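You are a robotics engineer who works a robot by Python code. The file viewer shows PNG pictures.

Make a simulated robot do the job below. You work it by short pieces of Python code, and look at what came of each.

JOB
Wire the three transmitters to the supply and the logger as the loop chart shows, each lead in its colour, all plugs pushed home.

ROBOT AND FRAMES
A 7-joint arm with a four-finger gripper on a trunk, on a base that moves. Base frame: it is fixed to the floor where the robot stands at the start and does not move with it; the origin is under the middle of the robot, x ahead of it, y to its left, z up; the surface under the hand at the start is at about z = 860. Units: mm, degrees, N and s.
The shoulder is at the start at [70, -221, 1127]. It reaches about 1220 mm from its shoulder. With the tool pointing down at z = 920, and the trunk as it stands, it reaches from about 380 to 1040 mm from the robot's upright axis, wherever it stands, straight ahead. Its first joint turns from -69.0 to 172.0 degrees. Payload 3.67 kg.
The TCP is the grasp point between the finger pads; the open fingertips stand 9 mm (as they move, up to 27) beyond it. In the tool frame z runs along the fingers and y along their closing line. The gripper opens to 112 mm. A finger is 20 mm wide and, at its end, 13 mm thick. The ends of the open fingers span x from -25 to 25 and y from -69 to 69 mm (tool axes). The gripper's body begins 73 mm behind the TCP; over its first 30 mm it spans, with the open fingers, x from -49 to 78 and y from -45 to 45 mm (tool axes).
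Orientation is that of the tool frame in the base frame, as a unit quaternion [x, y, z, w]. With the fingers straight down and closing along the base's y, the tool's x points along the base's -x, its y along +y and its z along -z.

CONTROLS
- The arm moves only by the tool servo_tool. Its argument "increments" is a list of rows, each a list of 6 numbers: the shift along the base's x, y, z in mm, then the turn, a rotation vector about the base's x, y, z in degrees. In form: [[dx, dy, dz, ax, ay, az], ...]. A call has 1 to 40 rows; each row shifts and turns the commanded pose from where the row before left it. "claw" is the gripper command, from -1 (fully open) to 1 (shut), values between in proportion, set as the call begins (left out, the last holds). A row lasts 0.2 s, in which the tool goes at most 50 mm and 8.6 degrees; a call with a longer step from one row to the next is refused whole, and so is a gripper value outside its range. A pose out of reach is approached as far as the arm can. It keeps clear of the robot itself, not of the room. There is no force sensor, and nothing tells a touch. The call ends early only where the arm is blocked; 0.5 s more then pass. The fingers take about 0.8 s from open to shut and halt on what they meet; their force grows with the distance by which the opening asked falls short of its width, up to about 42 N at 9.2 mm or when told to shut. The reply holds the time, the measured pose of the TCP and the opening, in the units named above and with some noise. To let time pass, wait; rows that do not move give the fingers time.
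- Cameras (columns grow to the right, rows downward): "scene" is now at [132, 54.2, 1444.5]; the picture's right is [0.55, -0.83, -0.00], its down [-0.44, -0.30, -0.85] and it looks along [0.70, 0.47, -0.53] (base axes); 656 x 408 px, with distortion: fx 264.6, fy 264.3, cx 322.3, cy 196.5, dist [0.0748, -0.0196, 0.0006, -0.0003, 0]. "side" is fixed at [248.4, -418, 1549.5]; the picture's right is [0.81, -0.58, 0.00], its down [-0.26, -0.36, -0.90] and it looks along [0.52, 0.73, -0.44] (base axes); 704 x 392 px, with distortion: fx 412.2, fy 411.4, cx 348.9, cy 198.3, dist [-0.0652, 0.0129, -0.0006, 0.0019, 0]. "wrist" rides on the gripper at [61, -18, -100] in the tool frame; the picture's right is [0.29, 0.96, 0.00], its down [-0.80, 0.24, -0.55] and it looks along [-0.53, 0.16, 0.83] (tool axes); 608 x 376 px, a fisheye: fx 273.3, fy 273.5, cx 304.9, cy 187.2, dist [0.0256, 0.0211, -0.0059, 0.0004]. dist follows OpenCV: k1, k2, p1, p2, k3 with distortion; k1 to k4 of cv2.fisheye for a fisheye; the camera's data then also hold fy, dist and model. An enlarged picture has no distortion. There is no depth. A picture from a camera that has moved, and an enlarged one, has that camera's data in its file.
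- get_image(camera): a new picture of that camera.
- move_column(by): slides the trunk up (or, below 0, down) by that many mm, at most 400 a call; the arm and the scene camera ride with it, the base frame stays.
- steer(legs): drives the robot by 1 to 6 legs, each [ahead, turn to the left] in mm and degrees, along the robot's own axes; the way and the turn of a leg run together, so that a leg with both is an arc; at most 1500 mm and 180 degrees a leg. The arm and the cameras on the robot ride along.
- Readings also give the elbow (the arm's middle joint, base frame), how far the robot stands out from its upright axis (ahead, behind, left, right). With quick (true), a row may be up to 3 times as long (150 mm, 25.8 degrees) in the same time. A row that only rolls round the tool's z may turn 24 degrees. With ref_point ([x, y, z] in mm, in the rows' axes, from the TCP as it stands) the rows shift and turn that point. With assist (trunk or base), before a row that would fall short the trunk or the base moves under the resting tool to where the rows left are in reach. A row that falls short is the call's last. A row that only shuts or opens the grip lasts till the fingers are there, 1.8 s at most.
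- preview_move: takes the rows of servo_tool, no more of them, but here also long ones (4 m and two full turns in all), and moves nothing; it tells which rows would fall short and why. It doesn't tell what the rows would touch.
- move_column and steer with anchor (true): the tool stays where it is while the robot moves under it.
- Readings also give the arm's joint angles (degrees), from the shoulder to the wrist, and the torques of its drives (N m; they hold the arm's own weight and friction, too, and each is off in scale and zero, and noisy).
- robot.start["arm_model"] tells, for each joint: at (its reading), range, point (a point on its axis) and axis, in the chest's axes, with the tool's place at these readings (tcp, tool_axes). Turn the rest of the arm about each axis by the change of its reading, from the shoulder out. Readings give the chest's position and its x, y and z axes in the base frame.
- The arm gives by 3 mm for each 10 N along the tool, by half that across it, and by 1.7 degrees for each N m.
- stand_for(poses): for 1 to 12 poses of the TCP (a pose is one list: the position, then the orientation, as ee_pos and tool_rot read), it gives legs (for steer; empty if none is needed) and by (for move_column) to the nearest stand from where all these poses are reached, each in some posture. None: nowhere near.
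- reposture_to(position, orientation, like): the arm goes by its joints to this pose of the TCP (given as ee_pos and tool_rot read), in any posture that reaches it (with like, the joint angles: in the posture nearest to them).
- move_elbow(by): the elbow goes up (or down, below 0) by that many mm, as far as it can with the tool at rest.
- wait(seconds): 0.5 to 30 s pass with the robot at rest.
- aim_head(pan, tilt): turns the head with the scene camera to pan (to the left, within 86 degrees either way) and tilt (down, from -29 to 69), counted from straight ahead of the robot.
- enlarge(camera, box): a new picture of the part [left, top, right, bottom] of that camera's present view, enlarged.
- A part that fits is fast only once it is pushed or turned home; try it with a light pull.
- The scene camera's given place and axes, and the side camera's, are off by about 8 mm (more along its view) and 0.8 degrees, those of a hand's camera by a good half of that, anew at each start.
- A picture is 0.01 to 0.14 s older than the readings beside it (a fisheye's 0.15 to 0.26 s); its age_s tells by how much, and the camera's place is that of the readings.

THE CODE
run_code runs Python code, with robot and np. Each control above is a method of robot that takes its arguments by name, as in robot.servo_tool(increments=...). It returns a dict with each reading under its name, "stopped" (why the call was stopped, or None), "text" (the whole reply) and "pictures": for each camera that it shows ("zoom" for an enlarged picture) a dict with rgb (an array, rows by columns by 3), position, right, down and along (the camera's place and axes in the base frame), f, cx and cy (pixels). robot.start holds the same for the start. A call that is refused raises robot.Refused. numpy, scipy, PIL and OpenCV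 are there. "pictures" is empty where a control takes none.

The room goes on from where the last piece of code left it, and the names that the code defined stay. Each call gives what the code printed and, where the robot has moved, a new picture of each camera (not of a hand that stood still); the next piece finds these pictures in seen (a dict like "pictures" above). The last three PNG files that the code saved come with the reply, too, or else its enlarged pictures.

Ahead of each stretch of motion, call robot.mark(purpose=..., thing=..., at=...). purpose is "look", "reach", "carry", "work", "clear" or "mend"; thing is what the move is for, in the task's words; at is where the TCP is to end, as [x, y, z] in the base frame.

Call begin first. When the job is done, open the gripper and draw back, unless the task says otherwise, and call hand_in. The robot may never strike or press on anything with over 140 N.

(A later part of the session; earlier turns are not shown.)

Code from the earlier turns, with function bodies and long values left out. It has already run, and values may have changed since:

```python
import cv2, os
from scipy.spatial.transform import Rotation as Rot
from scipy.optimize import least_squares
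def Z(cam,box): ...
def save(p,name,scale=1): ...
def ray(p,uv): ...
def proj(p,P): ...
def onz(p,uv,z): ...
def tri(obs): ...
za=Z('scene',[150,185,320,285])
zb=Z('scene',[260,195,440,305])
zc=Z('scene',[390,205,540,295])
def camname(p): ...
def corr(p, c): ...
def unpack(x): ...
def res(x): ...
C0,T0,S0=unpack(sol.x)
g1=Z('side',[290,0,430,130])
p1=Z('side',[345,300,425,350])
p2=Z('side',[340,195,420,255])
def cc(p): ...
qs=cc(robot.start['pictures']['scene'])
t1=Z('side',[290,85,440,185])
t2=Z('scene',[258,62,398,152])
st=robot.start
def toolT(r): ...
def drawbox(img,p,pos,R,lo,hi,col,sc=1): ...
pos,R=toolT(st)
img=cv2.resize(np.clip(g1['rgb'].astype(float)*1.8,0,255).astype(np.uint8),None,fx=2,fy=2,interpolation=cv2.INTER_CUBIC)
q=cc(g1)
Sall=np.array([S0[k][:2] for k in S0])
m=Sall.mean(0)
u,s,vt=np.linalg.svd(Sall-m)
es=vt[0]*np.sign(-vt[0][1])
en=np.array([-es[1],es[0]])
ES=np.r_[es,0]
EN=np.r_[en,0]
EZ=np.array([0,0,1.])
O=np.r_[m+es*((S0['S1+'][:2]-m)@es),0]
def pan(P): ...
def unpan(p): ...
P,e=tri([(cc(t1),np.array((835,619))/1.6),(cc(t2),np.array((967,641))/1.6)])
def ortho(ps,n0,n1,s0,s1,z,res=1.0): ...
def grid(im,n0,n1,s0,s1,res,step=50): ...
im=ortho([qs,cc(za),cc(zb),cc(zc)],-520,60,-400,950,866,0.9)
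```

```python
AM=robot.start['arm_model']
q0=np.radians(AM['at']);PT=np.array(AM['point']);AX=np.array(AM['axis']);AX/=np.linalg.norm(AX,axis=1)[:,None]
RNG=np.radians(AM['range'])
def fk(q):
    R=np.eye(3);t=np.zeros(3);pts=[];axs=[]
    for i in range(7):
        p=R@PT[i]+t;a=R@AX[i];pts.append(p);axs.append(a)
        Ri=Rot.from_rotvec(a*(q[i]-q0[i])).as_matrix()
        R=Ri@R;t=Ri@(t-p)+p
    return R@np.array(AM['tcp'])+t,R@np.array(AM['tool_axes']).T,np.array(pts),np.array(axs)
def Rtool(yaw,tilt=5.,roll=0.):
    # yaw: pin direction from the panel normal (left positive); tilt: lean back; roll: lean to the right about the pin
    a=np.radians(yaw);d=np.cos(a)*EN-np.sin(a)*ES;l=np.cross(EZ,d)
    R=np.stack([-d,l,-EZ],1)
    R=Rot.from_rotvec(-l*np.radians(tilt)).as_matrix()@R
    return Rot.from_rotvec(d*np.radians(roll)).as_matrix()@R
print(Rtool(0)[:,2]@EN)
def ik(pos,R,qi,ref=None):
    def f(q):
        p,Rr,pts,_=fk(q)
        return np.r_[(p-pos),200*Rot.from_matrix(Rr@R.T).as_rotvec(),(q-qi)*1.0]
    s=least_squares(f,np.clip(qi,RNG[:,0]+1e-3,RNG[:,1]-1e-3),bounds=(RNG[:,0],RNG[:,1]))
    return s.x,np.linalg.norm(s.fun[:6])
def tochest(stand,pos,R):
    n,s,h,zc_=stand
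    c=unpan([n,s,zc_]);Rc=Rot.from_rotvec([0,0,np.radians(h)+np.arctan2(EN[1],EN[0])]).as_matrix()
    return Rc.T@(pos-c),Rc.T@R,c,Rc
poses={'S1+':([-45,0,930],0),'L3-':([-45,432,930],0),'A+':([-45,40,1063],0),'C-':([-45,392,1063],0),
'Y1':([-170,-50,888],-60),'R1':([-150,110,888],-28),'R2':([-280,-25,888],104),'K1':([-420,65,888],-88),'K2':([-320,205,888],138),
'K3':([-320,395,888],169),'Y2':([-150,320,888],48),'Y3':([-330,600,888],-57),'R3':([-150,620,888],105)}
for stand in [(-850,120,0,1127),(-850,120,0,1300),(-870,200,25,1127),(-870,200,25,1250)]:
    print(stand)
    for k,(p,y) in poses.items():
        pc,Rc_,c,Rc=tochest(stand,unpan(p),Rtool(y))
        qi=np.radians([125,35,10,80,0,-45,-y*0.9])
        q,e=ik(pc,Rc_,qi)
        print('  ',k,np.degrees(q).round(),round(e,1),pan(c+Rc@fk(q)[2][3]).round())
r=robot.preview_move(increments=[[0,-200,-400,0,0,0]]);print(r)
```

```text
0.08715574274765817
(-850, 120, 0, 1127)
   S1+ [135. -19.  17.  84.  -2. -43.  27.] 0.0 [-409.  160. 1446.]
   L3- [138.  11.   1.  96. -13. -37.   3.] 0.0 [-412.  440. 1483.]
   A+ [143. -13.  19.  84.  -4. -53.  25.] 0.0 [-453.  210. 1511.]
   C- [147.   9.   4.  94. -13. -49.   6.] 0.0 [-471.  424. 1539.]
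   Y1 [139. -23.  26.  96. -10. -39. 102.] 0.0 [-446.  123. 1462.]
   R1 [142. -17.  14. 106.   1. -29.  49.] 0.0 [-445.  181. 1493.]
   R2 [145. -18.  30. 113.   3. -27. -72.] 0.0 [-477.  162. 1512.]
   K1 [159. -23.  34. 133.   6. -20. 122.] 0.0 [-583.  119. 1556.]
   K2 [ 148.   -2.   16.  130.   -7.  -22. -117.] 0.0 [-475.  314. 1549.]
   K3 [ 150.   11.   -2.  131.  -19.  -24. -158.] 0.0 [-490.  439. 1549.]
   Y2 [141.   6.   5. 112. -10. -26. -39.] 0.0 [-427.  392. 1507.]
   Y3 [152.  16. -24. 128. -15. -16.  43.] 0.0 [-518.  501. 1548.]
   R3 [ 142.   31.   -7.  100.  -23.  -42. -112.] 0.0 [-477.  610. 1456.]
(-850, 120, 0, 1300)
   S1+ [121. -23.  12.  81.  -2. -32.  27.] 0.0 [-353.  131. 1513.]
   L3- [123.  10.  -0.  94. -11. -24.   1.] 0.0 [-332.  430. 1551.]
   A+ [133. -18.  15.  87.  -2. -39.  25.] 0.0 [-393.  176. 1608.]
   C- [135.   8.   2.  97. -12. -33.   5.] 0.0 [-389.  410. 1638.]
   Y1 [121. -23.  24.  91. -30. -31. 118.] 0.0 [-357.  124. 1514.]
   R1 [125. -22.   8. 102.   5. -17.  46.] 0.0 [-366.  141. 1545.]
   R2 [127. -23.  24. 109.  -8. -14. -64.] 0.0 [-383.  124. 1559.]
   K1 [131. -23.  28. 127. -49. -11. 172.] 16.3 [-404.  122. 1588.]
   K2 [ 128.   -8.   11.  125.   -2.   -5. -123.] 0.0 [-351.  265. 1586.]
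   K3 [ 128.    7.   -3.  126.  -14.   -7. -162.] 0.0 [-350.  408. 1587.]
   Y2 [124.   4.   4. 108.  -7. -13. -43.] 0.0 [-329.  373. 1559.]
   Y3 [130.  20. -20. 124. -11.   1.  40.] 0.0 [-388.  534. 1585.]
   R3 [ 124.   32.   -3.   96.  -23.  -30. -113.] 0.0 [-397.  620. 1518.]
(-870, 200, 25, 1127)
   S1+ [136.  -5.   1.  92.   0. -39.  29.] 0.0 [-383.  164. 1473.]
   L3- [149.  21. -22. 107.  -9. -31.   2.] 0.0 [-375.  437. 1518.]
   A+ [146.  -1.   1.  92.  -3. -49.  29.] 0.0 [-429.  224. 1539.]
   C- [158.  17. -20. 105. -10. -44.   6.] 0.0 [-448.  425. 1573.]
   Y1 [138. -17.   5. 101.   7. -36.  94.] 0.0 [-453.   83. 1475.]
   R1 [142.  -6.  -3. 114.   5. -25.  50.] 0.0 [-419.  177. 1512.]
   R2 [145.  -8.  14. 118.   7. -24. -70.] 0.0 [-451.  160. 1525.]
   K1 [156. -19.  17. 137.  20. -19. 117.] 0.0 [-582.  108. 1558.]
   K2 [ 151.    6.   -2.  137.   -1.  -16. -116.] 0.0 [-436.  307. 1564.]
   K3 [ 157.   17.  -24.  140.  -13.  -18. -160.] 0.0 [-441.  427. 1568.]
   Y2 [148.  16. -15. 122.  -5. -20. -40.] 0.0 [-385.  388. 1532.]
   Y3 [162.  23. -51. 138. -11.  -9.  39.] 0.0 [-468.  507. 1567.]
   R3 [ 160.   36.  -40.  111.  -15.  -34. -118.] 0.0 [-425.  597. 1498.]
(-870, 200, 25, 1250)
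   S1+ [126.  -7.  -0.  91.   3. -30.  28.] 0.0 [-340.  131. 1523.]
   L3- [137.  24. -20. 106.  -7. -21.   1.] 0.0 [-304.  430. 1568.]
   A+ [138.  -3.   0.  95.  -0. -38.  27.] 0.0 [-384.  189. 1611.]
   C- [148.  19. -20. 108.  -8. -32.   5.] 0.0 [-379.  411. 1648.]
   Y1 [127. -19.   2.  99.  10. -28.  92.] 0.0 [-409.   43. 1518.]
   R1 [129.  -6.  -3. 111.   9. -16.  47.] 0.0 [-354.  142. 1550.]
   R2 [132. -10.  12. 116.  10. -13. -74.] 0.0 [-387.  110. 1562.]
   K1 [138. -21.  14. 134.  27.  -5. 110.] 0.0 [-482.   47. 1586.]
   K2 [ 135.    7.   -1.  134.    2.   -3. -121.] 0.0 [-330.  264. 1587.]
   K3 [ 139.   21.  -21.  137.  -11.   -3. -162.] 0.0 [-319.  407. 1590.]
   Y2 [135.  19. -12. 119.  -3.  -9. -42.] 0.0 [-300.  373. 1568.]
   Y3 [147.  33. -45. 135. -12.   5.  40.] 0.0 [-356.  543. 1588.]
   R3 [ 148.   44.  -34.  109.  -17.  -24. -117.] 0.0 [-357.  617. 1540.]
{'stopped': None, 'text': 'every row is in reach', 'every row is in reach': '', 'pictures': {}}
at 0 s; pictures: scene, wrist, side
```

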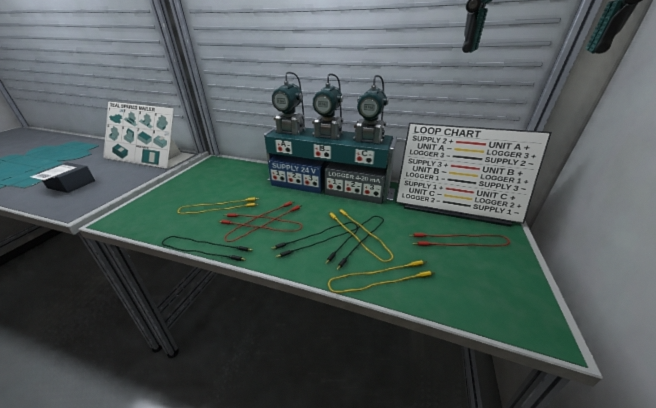

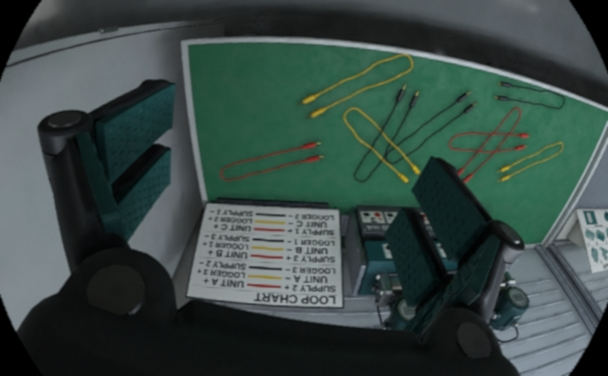

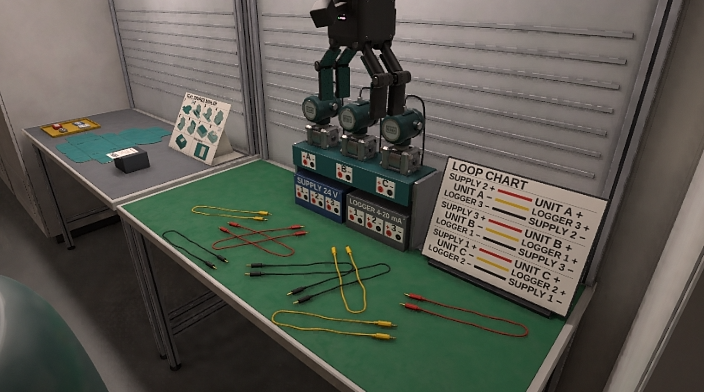

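```python
def simlegs(legs,x=2.1,y=0.9,h=0.1):
    h=np.radians(h)
    for L,t in legs:
        t=np.radians(t); c=L*np.sinc(t/2/np.pi); x+=c*np.cos(h+t/2);y+=c*np.sin(h+t/2);h+=t
    return np.array([x,y,np.degrees(h)])
goal=unpan([-880,170,0]);hg=13.6+15
f=lambda v:simlegs([[40,v[0]],[v[1],0],[60,hg-0.1-v[0]]])[:2]-goal[:2]
v=least_squares(f,[85,300]).x
legs=[[40,round(v[0],1)],[round(v[1],1),0],[60,round(hg-.1-v[0],1)]];print(legs,goal)
Rg=Rot.from_rotvec([0,0,np.radians(hg)]).as_matrix()
robot.mark(purpose='reach',thing='the leads on the bench',at=[float(a) for a in goal+Rg@[589,48.7,1416]])
r=robot.steer(legs=legs);print(r['text'])
r=robot.aim_head(pan=-15,tilt=42);print(r['text'])
```

```text
[[40, np.float64(91.9)], [np.float64(318.9), 0], [60, np.float64(-63.4)]] [ 43.9 394.9   0. ]
time_s: 8.9
ee_pos: [533.4, 721.9, 1416.8]
tool_rot: [-0.25, 0.968, 0.0, 0.0]
grip_width: 112.1
joint angles: [169.5, 2.7, 35.5, 86.7, -8.2, -86.3, 35.3]
joint torques: [32.4, 8.51, 0.93, -18.49, 0.06, -0.27, -0.01]
elbow: [318.9, 291.8, 1633.2]
trunk travel left (down, up): [-575.0, 265.0]
robot x, y, heading: [42.5, 391.5, 29.1]
stands out: [646.0, 280.0, 300.0, 307.0]
chest position: [41.5, 393.2, 1125.9]
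chest axes: [[0.8746, 0.4849, -0.0001], [-0.4849, 0.8746, 0.0], [0.0001, 0.0, 1.0]]
head pan, tilt: [33.7, 32.2]
time_s: 10.5
ee_pos: [533.3, 722.1, 1416.8]
tool_rot: [-0.25, 0.968, 0.0, -0.001]
grip_width: 112.1
joint angles: [169.5, 2.7, 35.5, 86.7, -8.3, -86.3, 35.3]
joint torques: [32.37, 8.49, 1.01, -18.46, 0.19, -0.18, 0.0]
elbow: [318.9, 291.8, 1633.2]
trunk travel left (down, up): [-575.0, 265.0]
robot x, y, heading: [42.5, 391.5, 29.2]
stands out: [646.0, 280.0, 300.0, 308.0]
chest position: [41.6, 393.0, 1125.9]
chest axes: [[0.8741, 0.4858, -0.0001], [-0.4858, 0.8741, 0.0002], [0.0002, -0.0001, 1.0]]
head pan, tilt: [-14.9, 42.0]
at 11 s; pictures: scene, wrist, side
```

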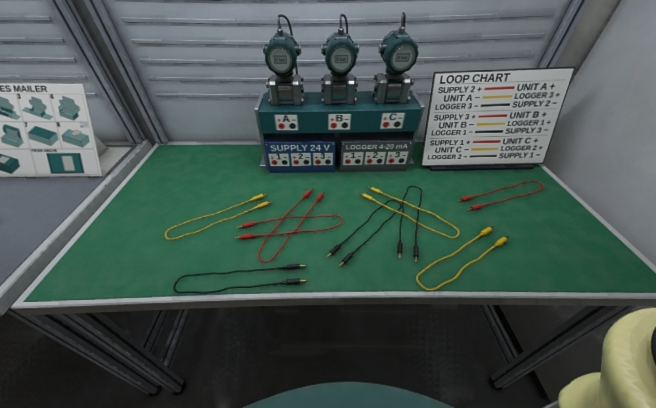

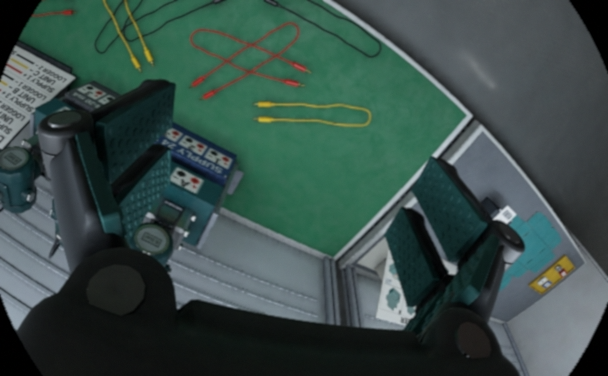

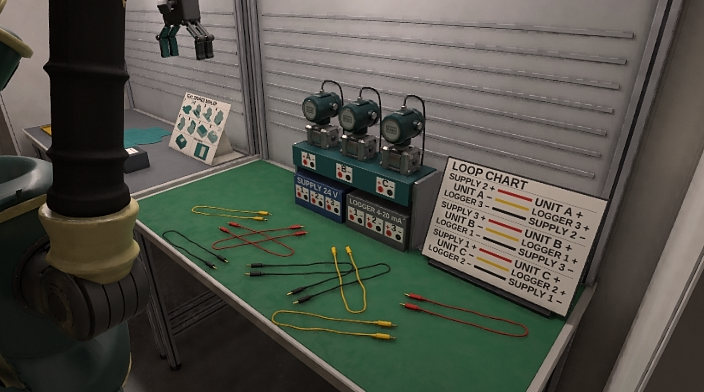

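```python
from scipy import ndimage as ndi
CAL={k:v.copy() for k,v in C0.items()}
def cc(p): return corr(p,CAL[p['cam']])
def G(cam):
    r=robot.get_image(camera=cam);p=dict(r['pictures'][cam]);p['cam']=cam;p['state']={k:r[k] for k in r if k not in('pictures','text')};return p
def Z(cam,box):
    r=robot.enlarge(camera=cam,box=[float(b) for b in box]);p=dict(r['pictures']['zoom']);p['cam']=cam;return p
SIZE={'scene':(656,408),'side':(704,392),'wrist':(608,376)}
def Zat(full,pts,pad=6,minw=0):
    uv=np.atleast_2d(proj(cc(full),pts));lo=uv.min(0)-pad;hi=uv.max(0)+pad
    c=(lo+hi)/2;h=np.maximum((hi-lo)/2,[minw/2,minw*.3]);W,H=SIZE[full['cam']]
    return Z(full['cam'],[max(c[0]-h[0],0),max(c[1]-h[1],0),min(c[0]+h[0],W),min(c[1]+h[1],H)])
def samp(img,uv):
    return ndi.map_coordinates(img,[uv[...,1],uv[...,0]],order=1,mode='constant',cval=np.nan)
def findsock(p,X,search=5,dbg=False):
    q=cc(p);g=p['rgb'][...,1].astype(float);X=np.array(X,float)
    ang=np.linspace(0,2*np.pi,72,endpoint=False);D=np.cos(ang)[:,None]*ES+np.sin(ang)[:,None]*EZ
    best=None
    def S(Xc,rr):
        P=Xc+rr[None,:,None]*D[:,None,:]
        return samp(g,proj(q,P.reshape(-1,3)).reshape(72,len(rr),2))
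    if search>0:
        for a in np.arange(-search,search+.1,1):
            for b in np.arange(-search,search+.1,1):
                Xc=X+a*ES+b*EZ;v=S(Xc,np.array([8.2,10.8]));sc_=np.nansum(np.clip(v[:,1]-v[:,0],0,None))
                if best is None or sc_>best[0]:best=(sc_,Xc)
        X=best[1]
    rr=np.arange(7.0,12.01,0.1)
    for it in range(2):
        v=S(X,rr);lo=np.mean(v[:,:8],1);hi=np.mean(v[:,-8:],1);con=hi-lo
        if not np.isfinite(con).any(): return None
        ok=np.isfinite(con)&(con>max(25,0.6*np.nanpercentile(con,85)))
        if ok.sum()<18: return None
        t=np.clip((v-lo[:,None])/np.where(ok,con,1)[:,None],-.1,1.1)
        re=rr[-1]+.05-t.sum(1)*.1
        e=np.stack([re*np.cos(ang),re*np.sin(ang)],1)[ok]
        s=least_squares(lambda c:np.r_[np.hypot(e[:,0]-c[0],e[:,1]-c[1])-c[2],(c[2]-9.5)*1.0],[0,0,9.5],loss='cauchy',f_scale=.2)
        X=X+s.x[0]*ES+s.x[1]*EZ
    return dict(X=X,uv=proj(q,X),r=s.x[2],n=int((abs(s.fun)<.4).sum()),rms=float(np.median(abs(s.fun))))
SOBS=[]
def obs_socks(cam,groups,S,search=5,verbose=True):
    full=G(cam);out=[]
    for gk in groups:
        pts=np.array([S[k]+a*ES+b*EZ for k in gk for a in(-16,16) for b in(-16,16)])
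        z=Zat(full,pts,2,100)
        for k in gk:
            f=findsock(z,S[k],search)
            if f is None: 
                if verbose: print(cam,k,None)
                continue
            if verbose: print(cam,k,pan(f['X'])-pan(S[k]),round(f['r'],2),f['n'],round(f['rms'],2),round(z['f']))
            out.append((k,{a:b for a,b in z.items() if a!='rgb'},f['uv'],f['n']))
    return out
GR=[['A+','A-','B+','B-'],['C+','C-'],['S1+','S1-','S2+','S2-','S3+','S3-'],['L1+','L1-','L2+','L2-','L3+','L3-']]
o1=obs_socks('scene',GR,S0,8);o2=obs_socks('side',GR,S0)
for i in range(3):
    p=G('scene');print(p['position'],np.round(p['along']*1000,1),p['state']['ee_pos'])
    p=G('wrist');print(p['position'],np.round(p['along']*1000,1),p['state']['ee_pos'],p['state']['tool_rot'])
```

```text
scene A+ [ 0.  -1.8  2.2] 9.52 73 0.03 1742
scene A- [ 0.  -0.7  1.6] 9.61 73 0.04 1742
scene B+ [-0.  -0.6  1.3] 9.54 73 0.03 1742
scene B- [ 0.  -0.7  1.3] 9.54 73 0.03 1742
scene C+ [-0.  -1.7  1.8] 9.51 73 0.03 1764
scene C- [-0.  -1.4  1.5] 9.58 73 0.04 1764
scene S1+ [ 0.  -1.4  2.4] 9.51 73 0.02 1742
scene S1- [-0.  -0.8  1.8] 9.53 73 0.03 1742
scene S2+ [-0.  -1.3  2.2] 9.46 73 0.04 1742
scene S2- [-0.  -1.4  1.8] 9.53 73 0.03 1742
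scene S3+ [-0.  -1.3  2. ] 9.52 73 0.03 1742
scene S3- [-0.  -1.   0.8] 9.49 73 0.03 1742
scene L1+ [ 0.  -1.7  1.4] 9.52 73 0.03 1755
scene L1- [-0.  -2.5  1.2] 9.52 73 0.03 1755
scene L2+ [-0.  -2.1  1.4] 9.46 73 0.03 1755
scene L2- [ 0.  -2.9  1.3] 9.53 73 0.03 1755
scene L3+ [-0.  -2.5  1. ] 9.53 73 0.03 1755
scene L3- [ 0.  -2.6  0.8] 9.48 73 0.04 1755
side A+ [-0.  -0.8  0.5] 9.6 73 0.03 2665
side A- [-0.  -0.6 -0.1] 9.7 73 0.06 2665
side B+ [-0.  -0.3 -0.3] 9.6 73 0.04 2665
side B- [ 0.  -0.2 -0.2] 9.62 73 0.04 2665
side C+ [-0.   0.6  0.3] 9.59 73 0.03 2669
side C- [0.  0.5 0. ] 9.66 73 0.06 2669
side S1+ [0.  0.2 0.7] 9.59 73 0.04 2665
side S1- [0.  0.1 0.1] 9.61 73 0.04 2665
side S2+ [0.  0.5 0.6] 9.54 73 0.04 2665
side S2- [-0.  -0.   0.3] 9.61 73 0.03 2665
side S3+ [-0.   0.6  0.5] 9.6 73 0.04 2665
side S3- [-0.  -0.6 -0.7] 9.56 73 0.03 2665
side L1+ [-0.   0.2  0. ] 9.59 73 0.03 2665
side L1- [-0.  -0.7 -0.1] 9.61 73 0.03 2665
side L2+ [-0.   0.2  0.2] 9.54 73 0.03 2665
side L2- [-0.  -0.6  0.2] 9.59 73 0.03 2665
side L3+ [-0.  -0.5 -0.1] 9.59 73 0.03 2665
side L3- [ 0.  -0.6 -0.2] 9.54 73 0.04 2665
Traceback (most recent call last):
  File "code12", line 58, in <module>
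    p=G('scene');print(p['position'],np.round(p['along']*1000,1),p['state']['ee_pos'])
                                                                 ~~~~~~~~~~^^^^^^^^^^
KeyError: 'ee_pos'
at 11 s; pictures: 033_zoom.png, 034_zoom.png, 035_zoom.png
```

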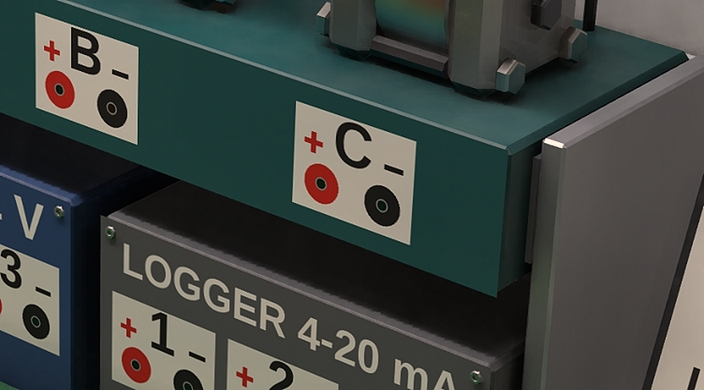

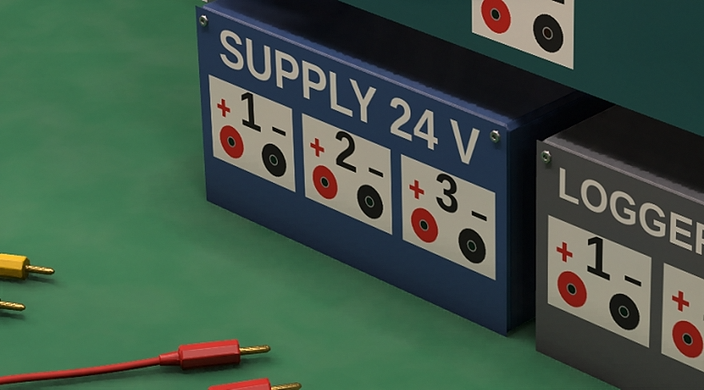

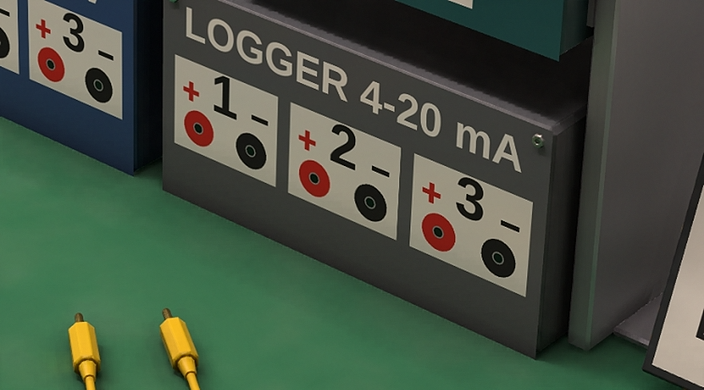

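```python
for i in range(4):
    p=G('scene');print(p['position'],np.round(p['along']*1000,1),p['state'])
for i in range(4):
    p=G('wrist');print(p['position'],np.round(p['along']*1000,1),np.round(p['right']*1000,1))
for k,z,uv,n in o1[::4]: print(k,z['position'],np.round(z['along']*1000,1),z['cx'],z['cy'],z['f'])
print(r['ee_pos'],r['tool_rot'])
w=Z('wrist',[120,0,340,200])
```

```text
[ 174.   439.1 1428.2] [ 719.9  181.8 -669.9] {'stopped': None, 'taken': ''}
[ 174.   439.1 1428.2] [ 719.9  181.8 -669.9] {'stopped': None, 'taken': ''}
[ 174.   439.1 1428.2] [ 719.9  181.8 -669.9] {'stopped': None, 'taken': ''}
[ 174.   439.1 1428.2] [ 719.9  181.8 -669.9] {'stopped': None, 'taken': ''}
[ 490.4  677.6 1516.8] [ 384.6  397.3 -833.2] [-717.2  696.9    1.2]
[ 490.4  677.6 1516.8] [ 384.6  397.3 -833.2] [-717.2  696.9    1.2]
[ 490.4  677.6 1516.8] [ 384.6  397.3 -833.2] [-717.2  696.9    1.2]
[ 490.4  677.6 1516.8] [ 384.6  397.3 -833.2] [-717.2  696.9    1.2]
A+ [ 174.   439.1 1428.2] [ 719.9  181.8 -669.9] 386.5 666.0 1742.4
C+ [ 174.   439.1 1428.2] [ 719.9  181.8 -669.9] -131.1 679.5 1763.8
S2+ [ 174.   439.1 1428.2] [ 719.9  181.8 -669.9] 465.5 429.5 1742.4
L1+ [ 174.   439.1 1428.2] [ 719.9  181.8 -669.9] -21.5 439.4 1755.2
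L3+ [ 174.   439.1 1428.2] [ 719.9  181.8 -669.9] -21.5 439.4 1755.2
[533.3, 722.1, 1416.8] [-0.25, 0.968, 0.0, -0.001]
at 11 s; pictures: 045_zoom.png
```

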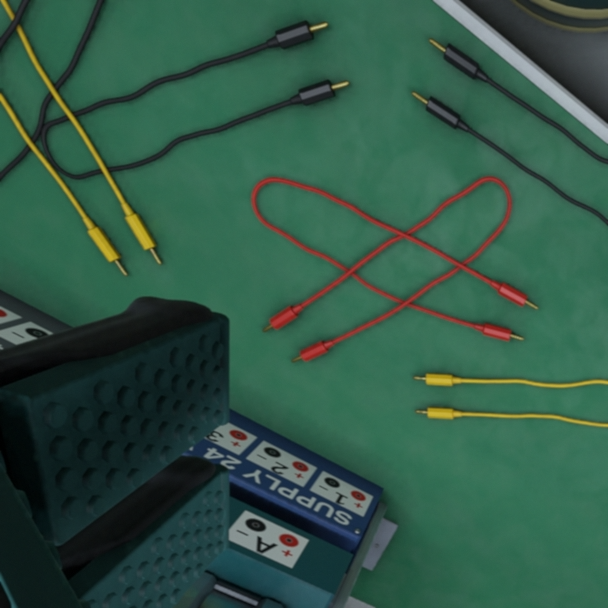

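```python
pos,R=toolT(robot.start);g1['cam']='side';q=cc(g1)
def onplane(q,uv,P0,N):
    o,d=ray(q,uv);return o+d*((P0-o)@N)/(d@N)
for nm,uv,x in [('base-',(680,273),27),('kn-',(793,487),26),('base+',(537,250),27),('kn+',(448,400),26)]:
    print(nm,(onplane(q,(np.array(uv)+.5)/2-.5,pos+R[:,0]*x,R[:,0])-pos)@R)
from scipy.spatial import ConvexHull
def plugparts(F,d,ap=6.0,roll=0):
    d=d/np.linalg.norm(d);l=np.cross(EZ,d);l/=np.linalg.norm(l);u=np.cross(d,l)
    def ring(t,r,n=8,ph=np.pi/8): 
        a=np.arange(n)*2*np.pi/n+ph+roll;return F+t*d+r*(np.cos(a)[:,None]*l+np.sin(a)[:,None]*u)
    rc=ap/np.cos(np.pi/8)
    return [np.vstack([ring(0,rc-.3),ring(-.4,rc),ring(-29.2,rc),ring(-30,rc-.7)]),np.vstack([ring(-30,4.1,12),ring(-40,2.9,12)]),
            np.vstack([ring(0,2,12),ring(14.5,2,12),ring(16,.7,12)])]
def sdf(q,parts,px):
    out=[]
    for P in parts:
        h=ConvexHull(proj(q,P));out.append((px@h.equations[:,:2].T+h.equations[:,2]).max(1))
    return np.min(out,0)
def fgprob(p):
    a=cv2.GaussianBlur(p['rgb'].astype(np.float32),(0,0),0.7)
    g=(a[...,1]-a[...,0])/(a[...,1]+a[...,0]+12)
    gm=np.median(g[g>0.08])
    return np.clip((0.8*gm-g)/(0.7*gm),0,1)
def dvec(yaw,pitch=0):
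    a=np.radians(yaw);b=np.radians(pitch);return (np.cos(a)*EN-np.sin(a)*ES)*np.cos(b)+EZ*np.sin(b)
def fitplug(ps,F0,yaw0,free='xya',ap=6.0,masks=None,passes=(3,1.2,.5),pitch0=0):
    v=np.r_[F0,yaw0,pitch0,ap];idx=[i for i,c in enumerate('xyzapr') if c in free]
    qs_=[cc(p) for p in ps];fg=[fgprob(p) for p in ps]
    for sm in passes:
        data=[]
        for j,(q,f) in enumerate(zip(qs_,fg)):
            k=q['f']/((v[:3]-q['position'])@q['along']);H,W=f.shape
            parts=plugparts(v[:3],dvec(v[3],v[4]),v[5]);uv=proj(q,np.vstack(parts));m=(2+2.5*sm)*k
            lo=np.maximum(uv.min(0)-m,0).astype(int);hi=np.minimum(uv.max(0)+m,[W-1,H-1]).astype(int);stp=max(1,int(k*sm/1.5))
            xx,yy=np.meshgrid(np.arange(lo[0],hi[0],stp),np.arange(lo[1],hi[1],stp));px=np.stack([xx.ravel(),yy.ravel()],1)
            ok=abs(sdf(q,parts,px))<m
            if masks is not None and masks[j] is not None: ok&=~masks[j][px[:,1],px[:,0]]
            px=px[ok];fb=cv2.GaussianBlur(f,(0,0),max(.3,k*sm*.6))
            data.append((q,px,fb[px[:,1],px[:,0]],max(k*sm*.4,.7),stp/k))
        def fun(x):
            w=v.copy();w[idx]=x;parts=plugparts(w[:3],dvec(w[3],w[4]),w[5])
            return np.concatenate([(1/(1+np.exp(np.clip(sdf(q,parts,px)/s,-30,30)))-t)*wt for q,px,t,s,wt in data])
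        def jac(x):
            f0=fun(x);return np.stack([(fun(x+.05*e)-f0)/.05 for e in np.eye(len(x))],1)
        s=least_squares(fun,v[idx],jac,max_nfev=15);v[idx]=s.x
    return v
def overlay(p,F,d,ap=6,size=(420,300),gain=1.3,half=45):
    q=cc(p);parts=plugparts(F,d,ap);c=proj(q,F-12*d);k=q['f']/((F-q['position'])@q['along'])
    sc=size[0]/(2*half*k);M=np.array([[sc,0,size[0]/2-sc*c[0]],[0,sc,size[1]/2-sc*c[1]]])
    im=cv2.warpAffine(np.clip(p['rgb']*gain,0,255).astype(np.uint8),M,size,flags=cv2.INTER_CUBIC)
    for P in parts:
        uv=proj(q,P);uv=uv[ConvexHull(uv).vertices]@M[:,:2].T+M[:,2]
        cv2.polylines(im,[np.round(uv*16).astype(np.int32)],True,(0,255,255),1,cv2.LINE_AA,4)
    return im
yaw0={'Y1a':-60,'Y1b':-60,'R1a':-28,'R1b':-28,'R2a':104,'R2b':98,'K1a':-88,'K1b':-88,'K2a':138,'K2b':138,'K3a':169,'K3b':169,'Y2a':48,'Y2b':48,'Y3a':-57,'Y3b':-57,'R3a':105,'R3b':105}
fs,fd=G('scene'),G('side');PL={};ims=[];PP={}
for k in ['R1a','R1b','Y2a','K2a','K1b','Y3b']:
    d=dvec(yaw0[k]);F=T0[k]-16*d;F[2]=867
    ps=[Zat(f,[F+25*d,F-50*d],6,105) for f in (fs,fd)];PP[k]=ps
    v=fitplug(ps,F,yaw0[k],'xyzar');PL[k]=v;print(k,pan(v[:3]),v[3:].round(2))
    ims.append(np.vstack([overlay(p,v[:3],dvec(v[3]),v[5],(300,260)) for p in ps]))
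save(np.hstack(ims),'a.png')
```

```text
base- [ 27.  -29.  -79.4]
kn- [ 26.  -68.5 -41.1]
base+ [ 27.   27.2 -79.6]
kn+ [ 26.   71.  -41.1]
R1a [-106.6  119.1  867.3] [-35.2   0.    6.6]
R1b [-122.3  158.5  867.5] [-30.4   0.    6.6]
Y2a [-129.2  291.   869.6] [49.5  0.   6.4]
K2a [-346.2  178.6  869.2] [136.8   0.    4.2]
K1b [-421.1  102.4  867. ] [-86.5   0.    4.7]
Y3b [-305.3  629.8  866.8] [-58.4   0.    6.4]
at 11 s; pictures: a.png
```

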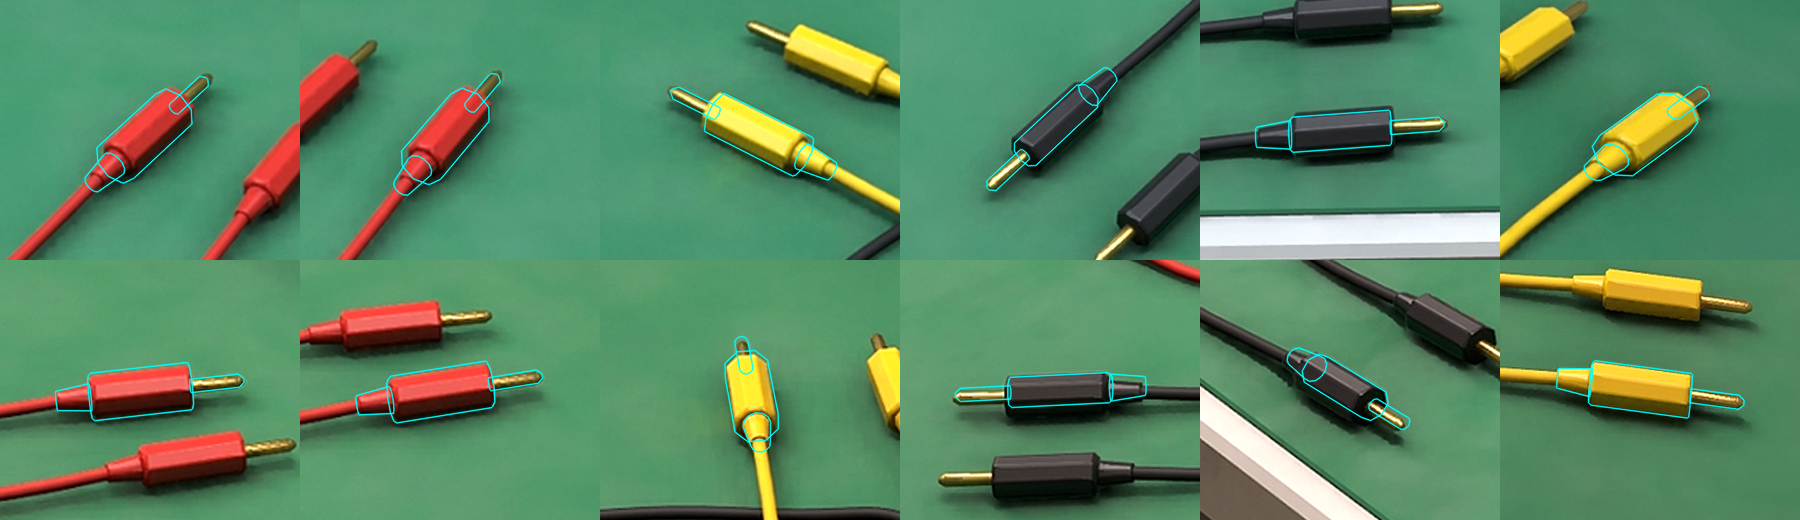

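```python
from scipy.spatial.transform import Slerp
def fgprob(p,col=None):
    a=cv2.GaussianBlur(p['rgb'].astype(np.float32),(0,0),0.6)
    g=(a[...,1]-a[...,0])/(a[...,1]+a[...,0]+12);gm=np.median(g[g>0.08])
    hard=(g<0.35*gm).astype(np.uint8)
    k=np.ones((7,7),np.uint8)
    edge=cv2.dilate(hard,np.ones((5,5),np.uint8))!=cv2.erode(hard,np.ones((5,5),np.uint8))
    def nrm(m):
        lo=cv2.erode(m,k);hi=cv2.dilate(m,k);return (m-lo)/np.maximum(hi-lo,1),hi-lo
    a1,c1=nrm(a[...,0]-a[...,1]);
    a2,c2=nrm(a[...,0])
    warm=cv2.dilate((a[...,0]-a[...,2]>45).astype(np.uint8),k)>0
    al=np.where(warm,a2,a1)
    return np.where(edge,al,hard).astype(np.float32)
ST={'pos':np.array(r['ee_pos'],float),'R':Rot.from_quat(r['tool_rot']).as_matrix(),'last':r}
LOG=[]
def plan(wps,vmax=40,wmax=7.5,blend=30):
    P=[ST['pos']]+[np.array(w[0],float) for w in wps];Rs=[ST['R']]+[w[1] for w in wps]
    ps=[];qs=[]
    for i in range(len(P)-1):
        rv=Rot.from_matrix(Rs[i+1]@Rs[i].T).as_rotvec()
        L=max(np.linalg.norm(P[i+1]-P[i]),np.degrees(np.linalg.norm(rv))*vmax/wmax,1e-3);n=max(int(L/0.5),2)
        t=np.arange(n)/n
        ps.append(P[i]+t[:,None]*(P[i+1]-P[i]));qs.append((Rot.from_rotvec(t[:,None]*rv)*Rot.from_matrix(Rs[i])).as_quat())
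    ps=np.vstack(ps+[P[-1]]);qs=np.vstack(qs+[Rot.from_matrix(Rs[-1]).as_quat()])
    for i in range(1,len(qs)):
        if qs[i]@qs[i-1]<0: qs[i]*=-1
    X=np.hstack([ps,qs]);w=min(int(blend/0.5),len(X)-1)
    if len(wps)>1 and w>1:
        Xp=np.vstack([2*X[0]-X[w:0:-1],X,2*X[-1]-X[-2:-w-2:-1]]);X=ndi.uniform_filter1d(Xp,2*w+1,axis=0)[w:-w]
    Rr=Rot.from_quat(X[:,3:]);da=np.degrees((Rr[1:]*Rr[:-1].inv()).magnitude());dl=np.linalg.norm(np.diff(X[:,:3],axis=0),axis=1)
    u=np.r_[0,np.cumsum(np.maximum(dl/vmax,da/wmax))+1e-9*np.arange(1,len(X))]
    n=1
    while True:
        wv=np.minimum(1,np.minimum(np.arange(1,n+1),np.arange(n,0,-1))/2.5)
        if wv.sum()>=u[-1] or (n>=2 and u[-1]/wv.sum()*wv.max()<=1): break
        n+=1
    uu=np.cumsum(wv)/wv.sum()*u[-1]
    Y=np.stack([np.interp(uu,u,X[:,j]) for j in range(7)],1)
    pp=np.vstack([ST['pos'],Y[:,:3]]);RR=Rot.concatenate([Rot.from_matrix(ST['R']),Rot.from_quat(Y[:,3:])])
    return np.hstack([np.diff(pp,axis=0),np.degrees((RR[1:]*RR[:-1].inv()).as_rotvec())])
def claw(w): return float(np.clip(1-2*w/112.,-1,1))
def yawof(R):
    d=-R[:,0];return np.degrees(np.arctan2(-d@ES,d@EN))
def report(r):
    p,R=toolT(r);e=p-ST['pos']
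    print('t',r['time_s'],'tcp',pan(p),'err(n,s,z)',np.array([e@EN,e@ES,e[2]]),'rot',np.degrees(Rot.from_matrix(R@ST['R'].T).as_rotvec()),'grip',r['grip_width'],'q',np.round(r['joint angles']).astype(int),'chest z',r['chest position'][2],'STOP '+str(r['stopped']) if r['stopped'] else '')
def run(rows,grip=None,settle=1,quiet=False):
    rows=[list(map(float,x)) for x in rows]+[[0.]*6]*settle
    for i in range(0,len(rows),40):
        ch=rows[i:i+40];kw={} if grip is None else {'claw':claw(grip)}
        r=robot.servo_tool(increments=ch,**kw);ST['last']=r
        for x in ch:
            ST['pos']=ST['pos']+x[:3];ST['R']=Rot.from_rotvec(np.radians(x[3:])).as_matrix()@ST['R']
        LOG.append((ST['pos'].copy(),ST['R'].copy(),{k:r[k] for k in r if k!='pictures'}))
        if r['stopped']:
            report(r);print(r['text']);ST['pos'],ST['R']=toolT(r);raise RuntimeError('stopped')
    if not quiet: report(r)
    return r
def go(wps,grip=None,settle=1,check=True,quiet=False,**kw):
    rows=plan(wps,**kw)
    return run(rows,grip,settle,quiet)
def mark(purpose,thing,at): robot.mark(purpose=purpose,thing=thing,at=[round(float(a),1) for a in at])
TIP=26.7;ZT=861.0
def grasppose(F,yaw,g=16.5,tilt=5.,clear=0.3):
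    R=Rtool(yaw,tilt);d=dvec(yaw)
    p=np.array(F,float)-g*d-R@[-25,0,TIP];p[2]=ZT+clear-(R@[25,0,TIP])[2]
    return p,R
v=PL['R1b'];pg,Rg=grasppose(v[:3],v[3]);print(pan(pg))
mark('reach','red lead, first plug (for SUPPLY 3 +)',pg)
r=go([(unpan([-235,85,1130]),Rtool(-12,3))],grip=28)
print(r['pictures'].keys())
```

```text
[-160.   136.4  890.1]
t 13.1 tcp [-233.7   84.  1130.3] err(n,s,z) [ 1.3 -1.   0.3] rot [ 0.2 -0.1  0.4] grip 27.7 q [156  16  30 111 -32 -57  69] chest z 1125.8 
dict_keys([])
at 13 s; pictures: scene, wrist, side
```

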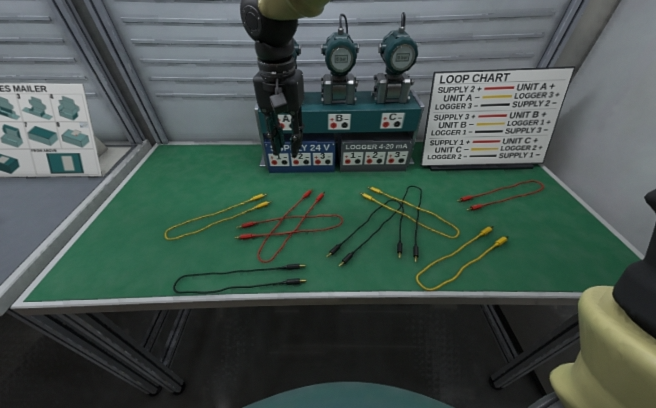

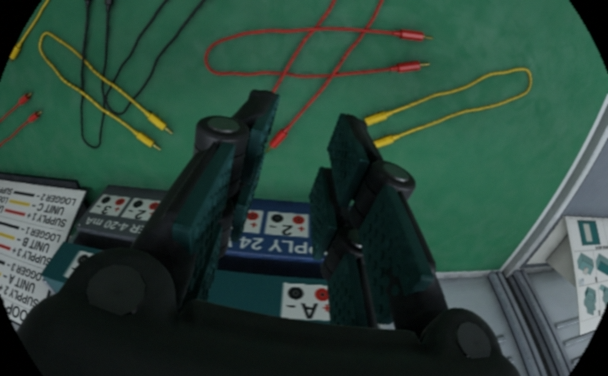

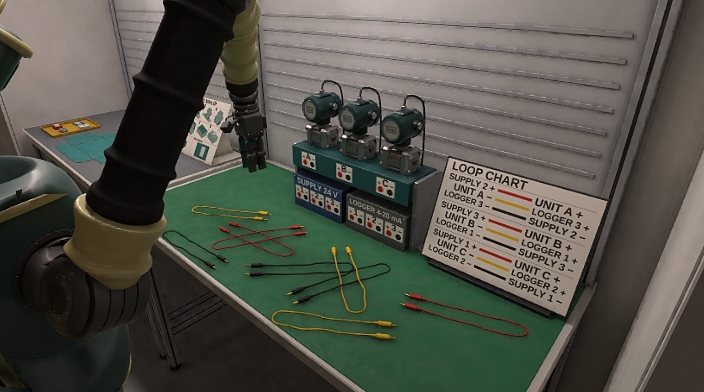

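```python
def wsocks(keys,S,search=4,verbose=True):
    full=G('wrist');out=[];zs=[]
    for gk in keys:
        pts=np.array([S[k]+a*ES+b*EZ for k in gk for a in(-16,16) for b in(-16,16)])
        z=Zat(full,pts,4,100);zs.append(z)
        for k in gk:
            f=findsock(z,S[k],search)
            if f is None:
                if verbose: print(k,None)
                continue
            if verbose: print('wrist',k,pan(f['X'])-pan(S[k]),round(f['r'],2),f['n'],round(f['rms'],2),round(z['f']))
            out.append((k,{a:b for a,b in z.items() if a!='rgb'},f['uv'],f['n']))
    return out,zs
ow1,zs=wsocks([['S2+','S2-','S3+'],['A+','A-'],['L3+','L3-','L2-']],S0,6)
pos,R=toolT(ST['last'])
h1=Zat(fd,[pos+R@[x,y,z] for x in(-60,90) for y in(-50,50) for z in(-260,35)],3)
h2=Zat(fd,[pos+R@[x,y,z] for x in(-50,50) for y in(-40,40) for z in(-130,30)],1)
def handov(h,pos,R,w,sc=2,gain=1.8):
    img=cv2.resize(np.clip(h['rgb'].astype(float)*gain,0,255).astype(np.uint8),None,fx=sc,fy=sc,interpolation=cv2.INTER_CUBIC);q=cc(h)
    drawbox(img,q,pos,R,(-49,-20,-130),(-30,20,-90),(255,0,0),sc)
    for sx in(-1,1):
        for sy in(-1,1): drawbox(img,q,pos,R,(5*sx,w/2*sy,-15),(25*sx,(w/2+13)*sy,TIP),(255,255,0),sc)
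    return img
save(handov(h1,pos,R,27.7),'a.png');save(handov(h2,pos,R,27.7),'b.png');save(np.hstack([z['rgb'] for z in zs]),'c.png')
```

```text
wrist S2+ [0.  2.4 0.9] 9.46 73 0.05 1603
wrist S2- [-0.   2.3  0.4] 9.53 73 0.02 1603
wrist S3+ [0.  2.3 0.7] 9.52 55 0.02 1603
wrist A+ [0.  2.1 1.1] 9.56 51 0.03 1517
wrist A- [-0.   3.1  0.4] 9.65 73 0.04 1517
wrist L3+ [-0.   1.1 -0.5] 9.45 73 0.02 1046
wrist L3- [ 0.   1.1 -0.6] 9.41 73 0.06 1046
wrist L2- [0.  0.4 0.1] 9.44 73 0.03 1046
at 13 s; pictures: a.png, b.png, c.png
```

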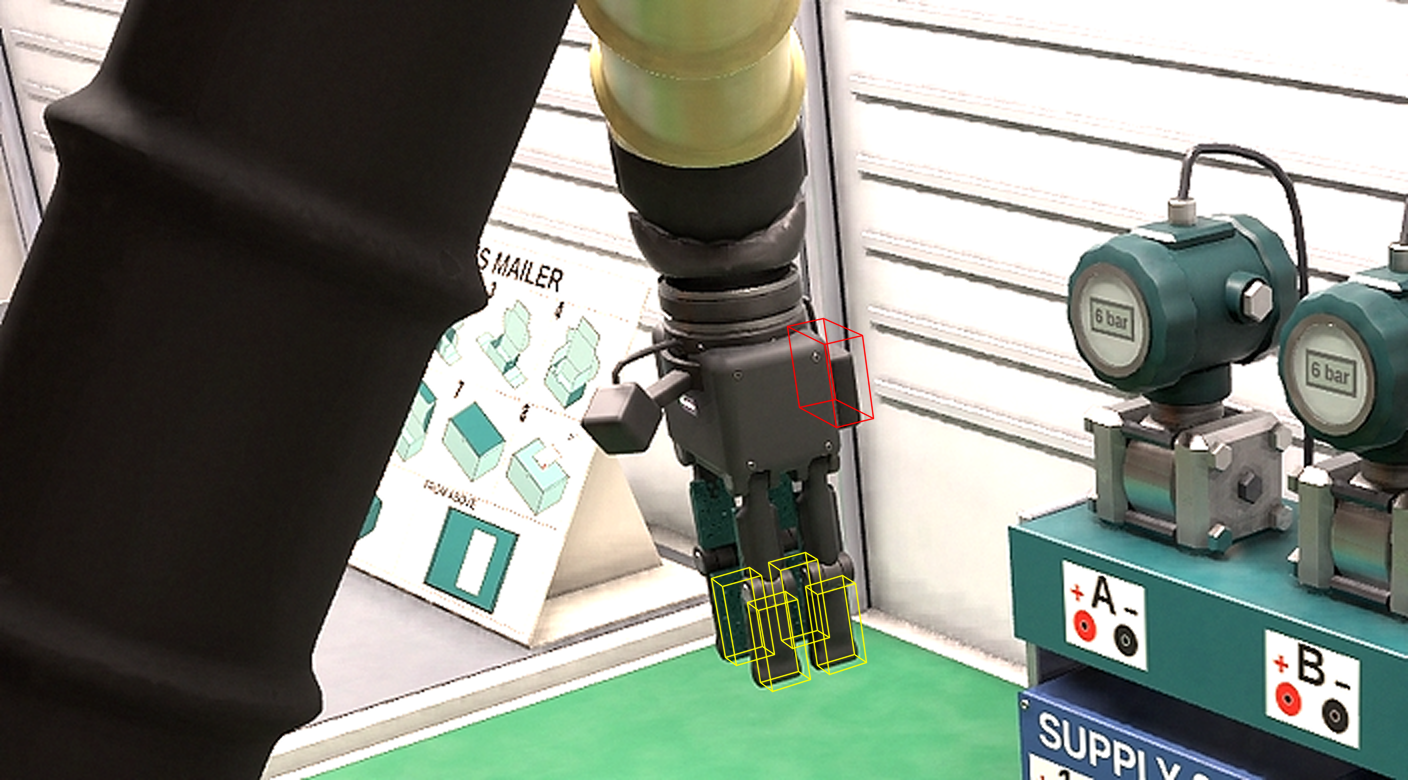

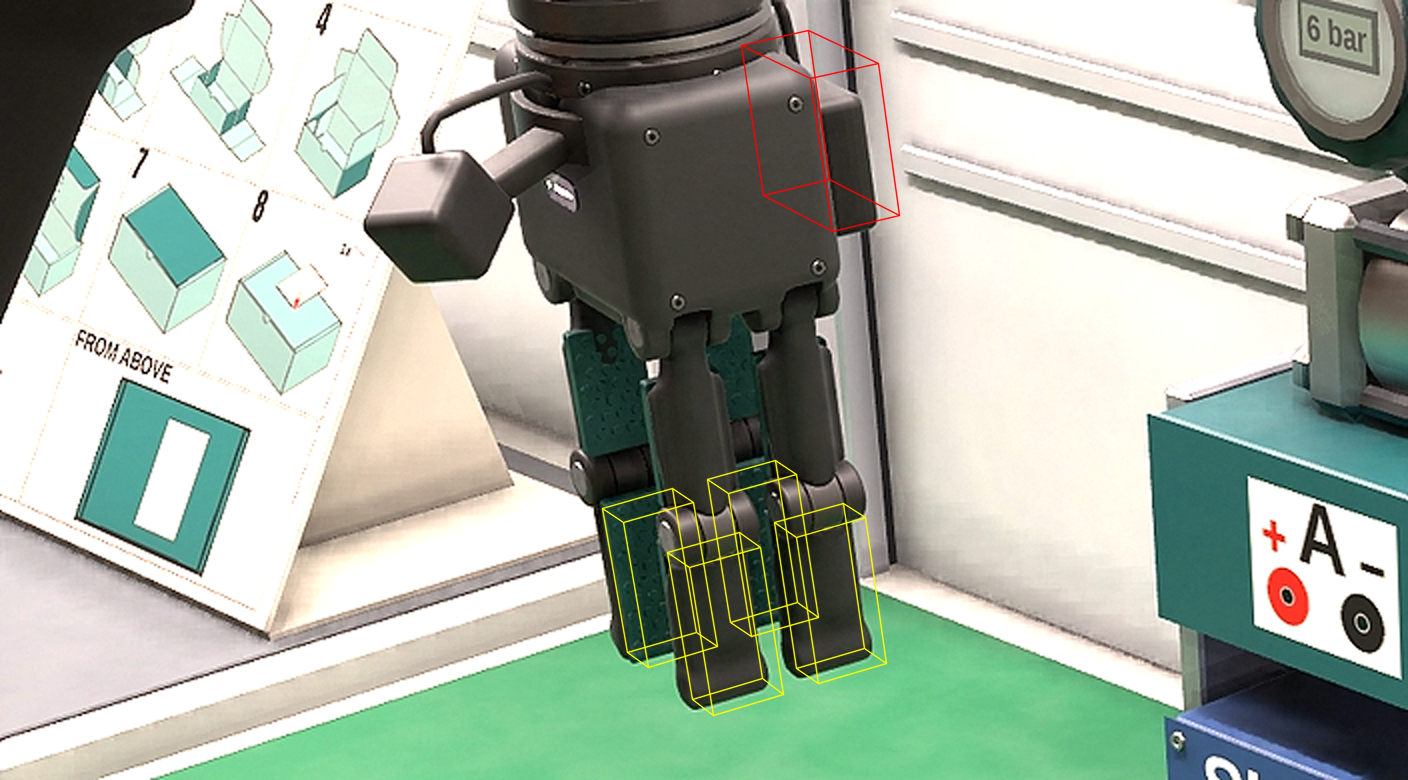

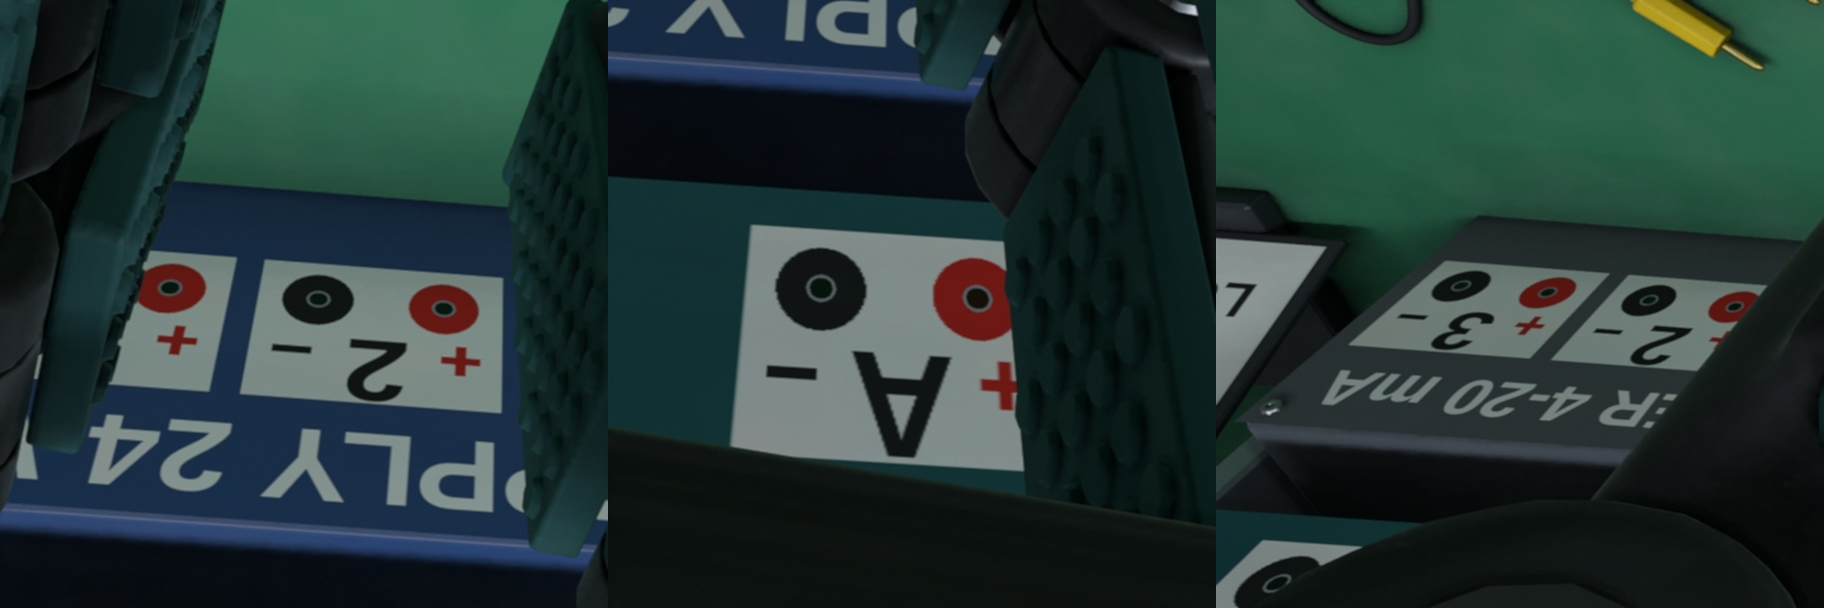

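```python
def sync():
    ST['pos'],ST['R']=toolT(ST['last'])
fw=G('wrist');WP=[]
for k in ['R1a','Y2a']:
    v=PL[k];d=dvec(v[3]);z=Zat(fw,[v[:3]+25*d,v[:3]-50*d],8,100);WP.append((k,z))
sync()
r=go([(pg+[0,0,45],Rg)],settle=2)
fw=G('wrist');v=PL['R1b'];d=dvec(v[3])
z=Zat(fw,[v[:3]+25*d,v[:3]-50*d],20,150);WP.append(('R1b',z))
save(np.hstack([overlay(z,v[:3],d,6,(700,700),1.5,40),cv2.resize(z['rgb'],(700,700))]),'a.png')
```

```text
t 15.1 tcp [-160.8  134.8  932.1] err(n,s,z) [-0.8 -1.6 -3. ] rot [-0.1  0.2 -0.5] grip 27.7 q [142   9  16 111 -37 -37  84] chest z 1125.6
at 15 s; pictures: scene, wrist, side, a.png
```

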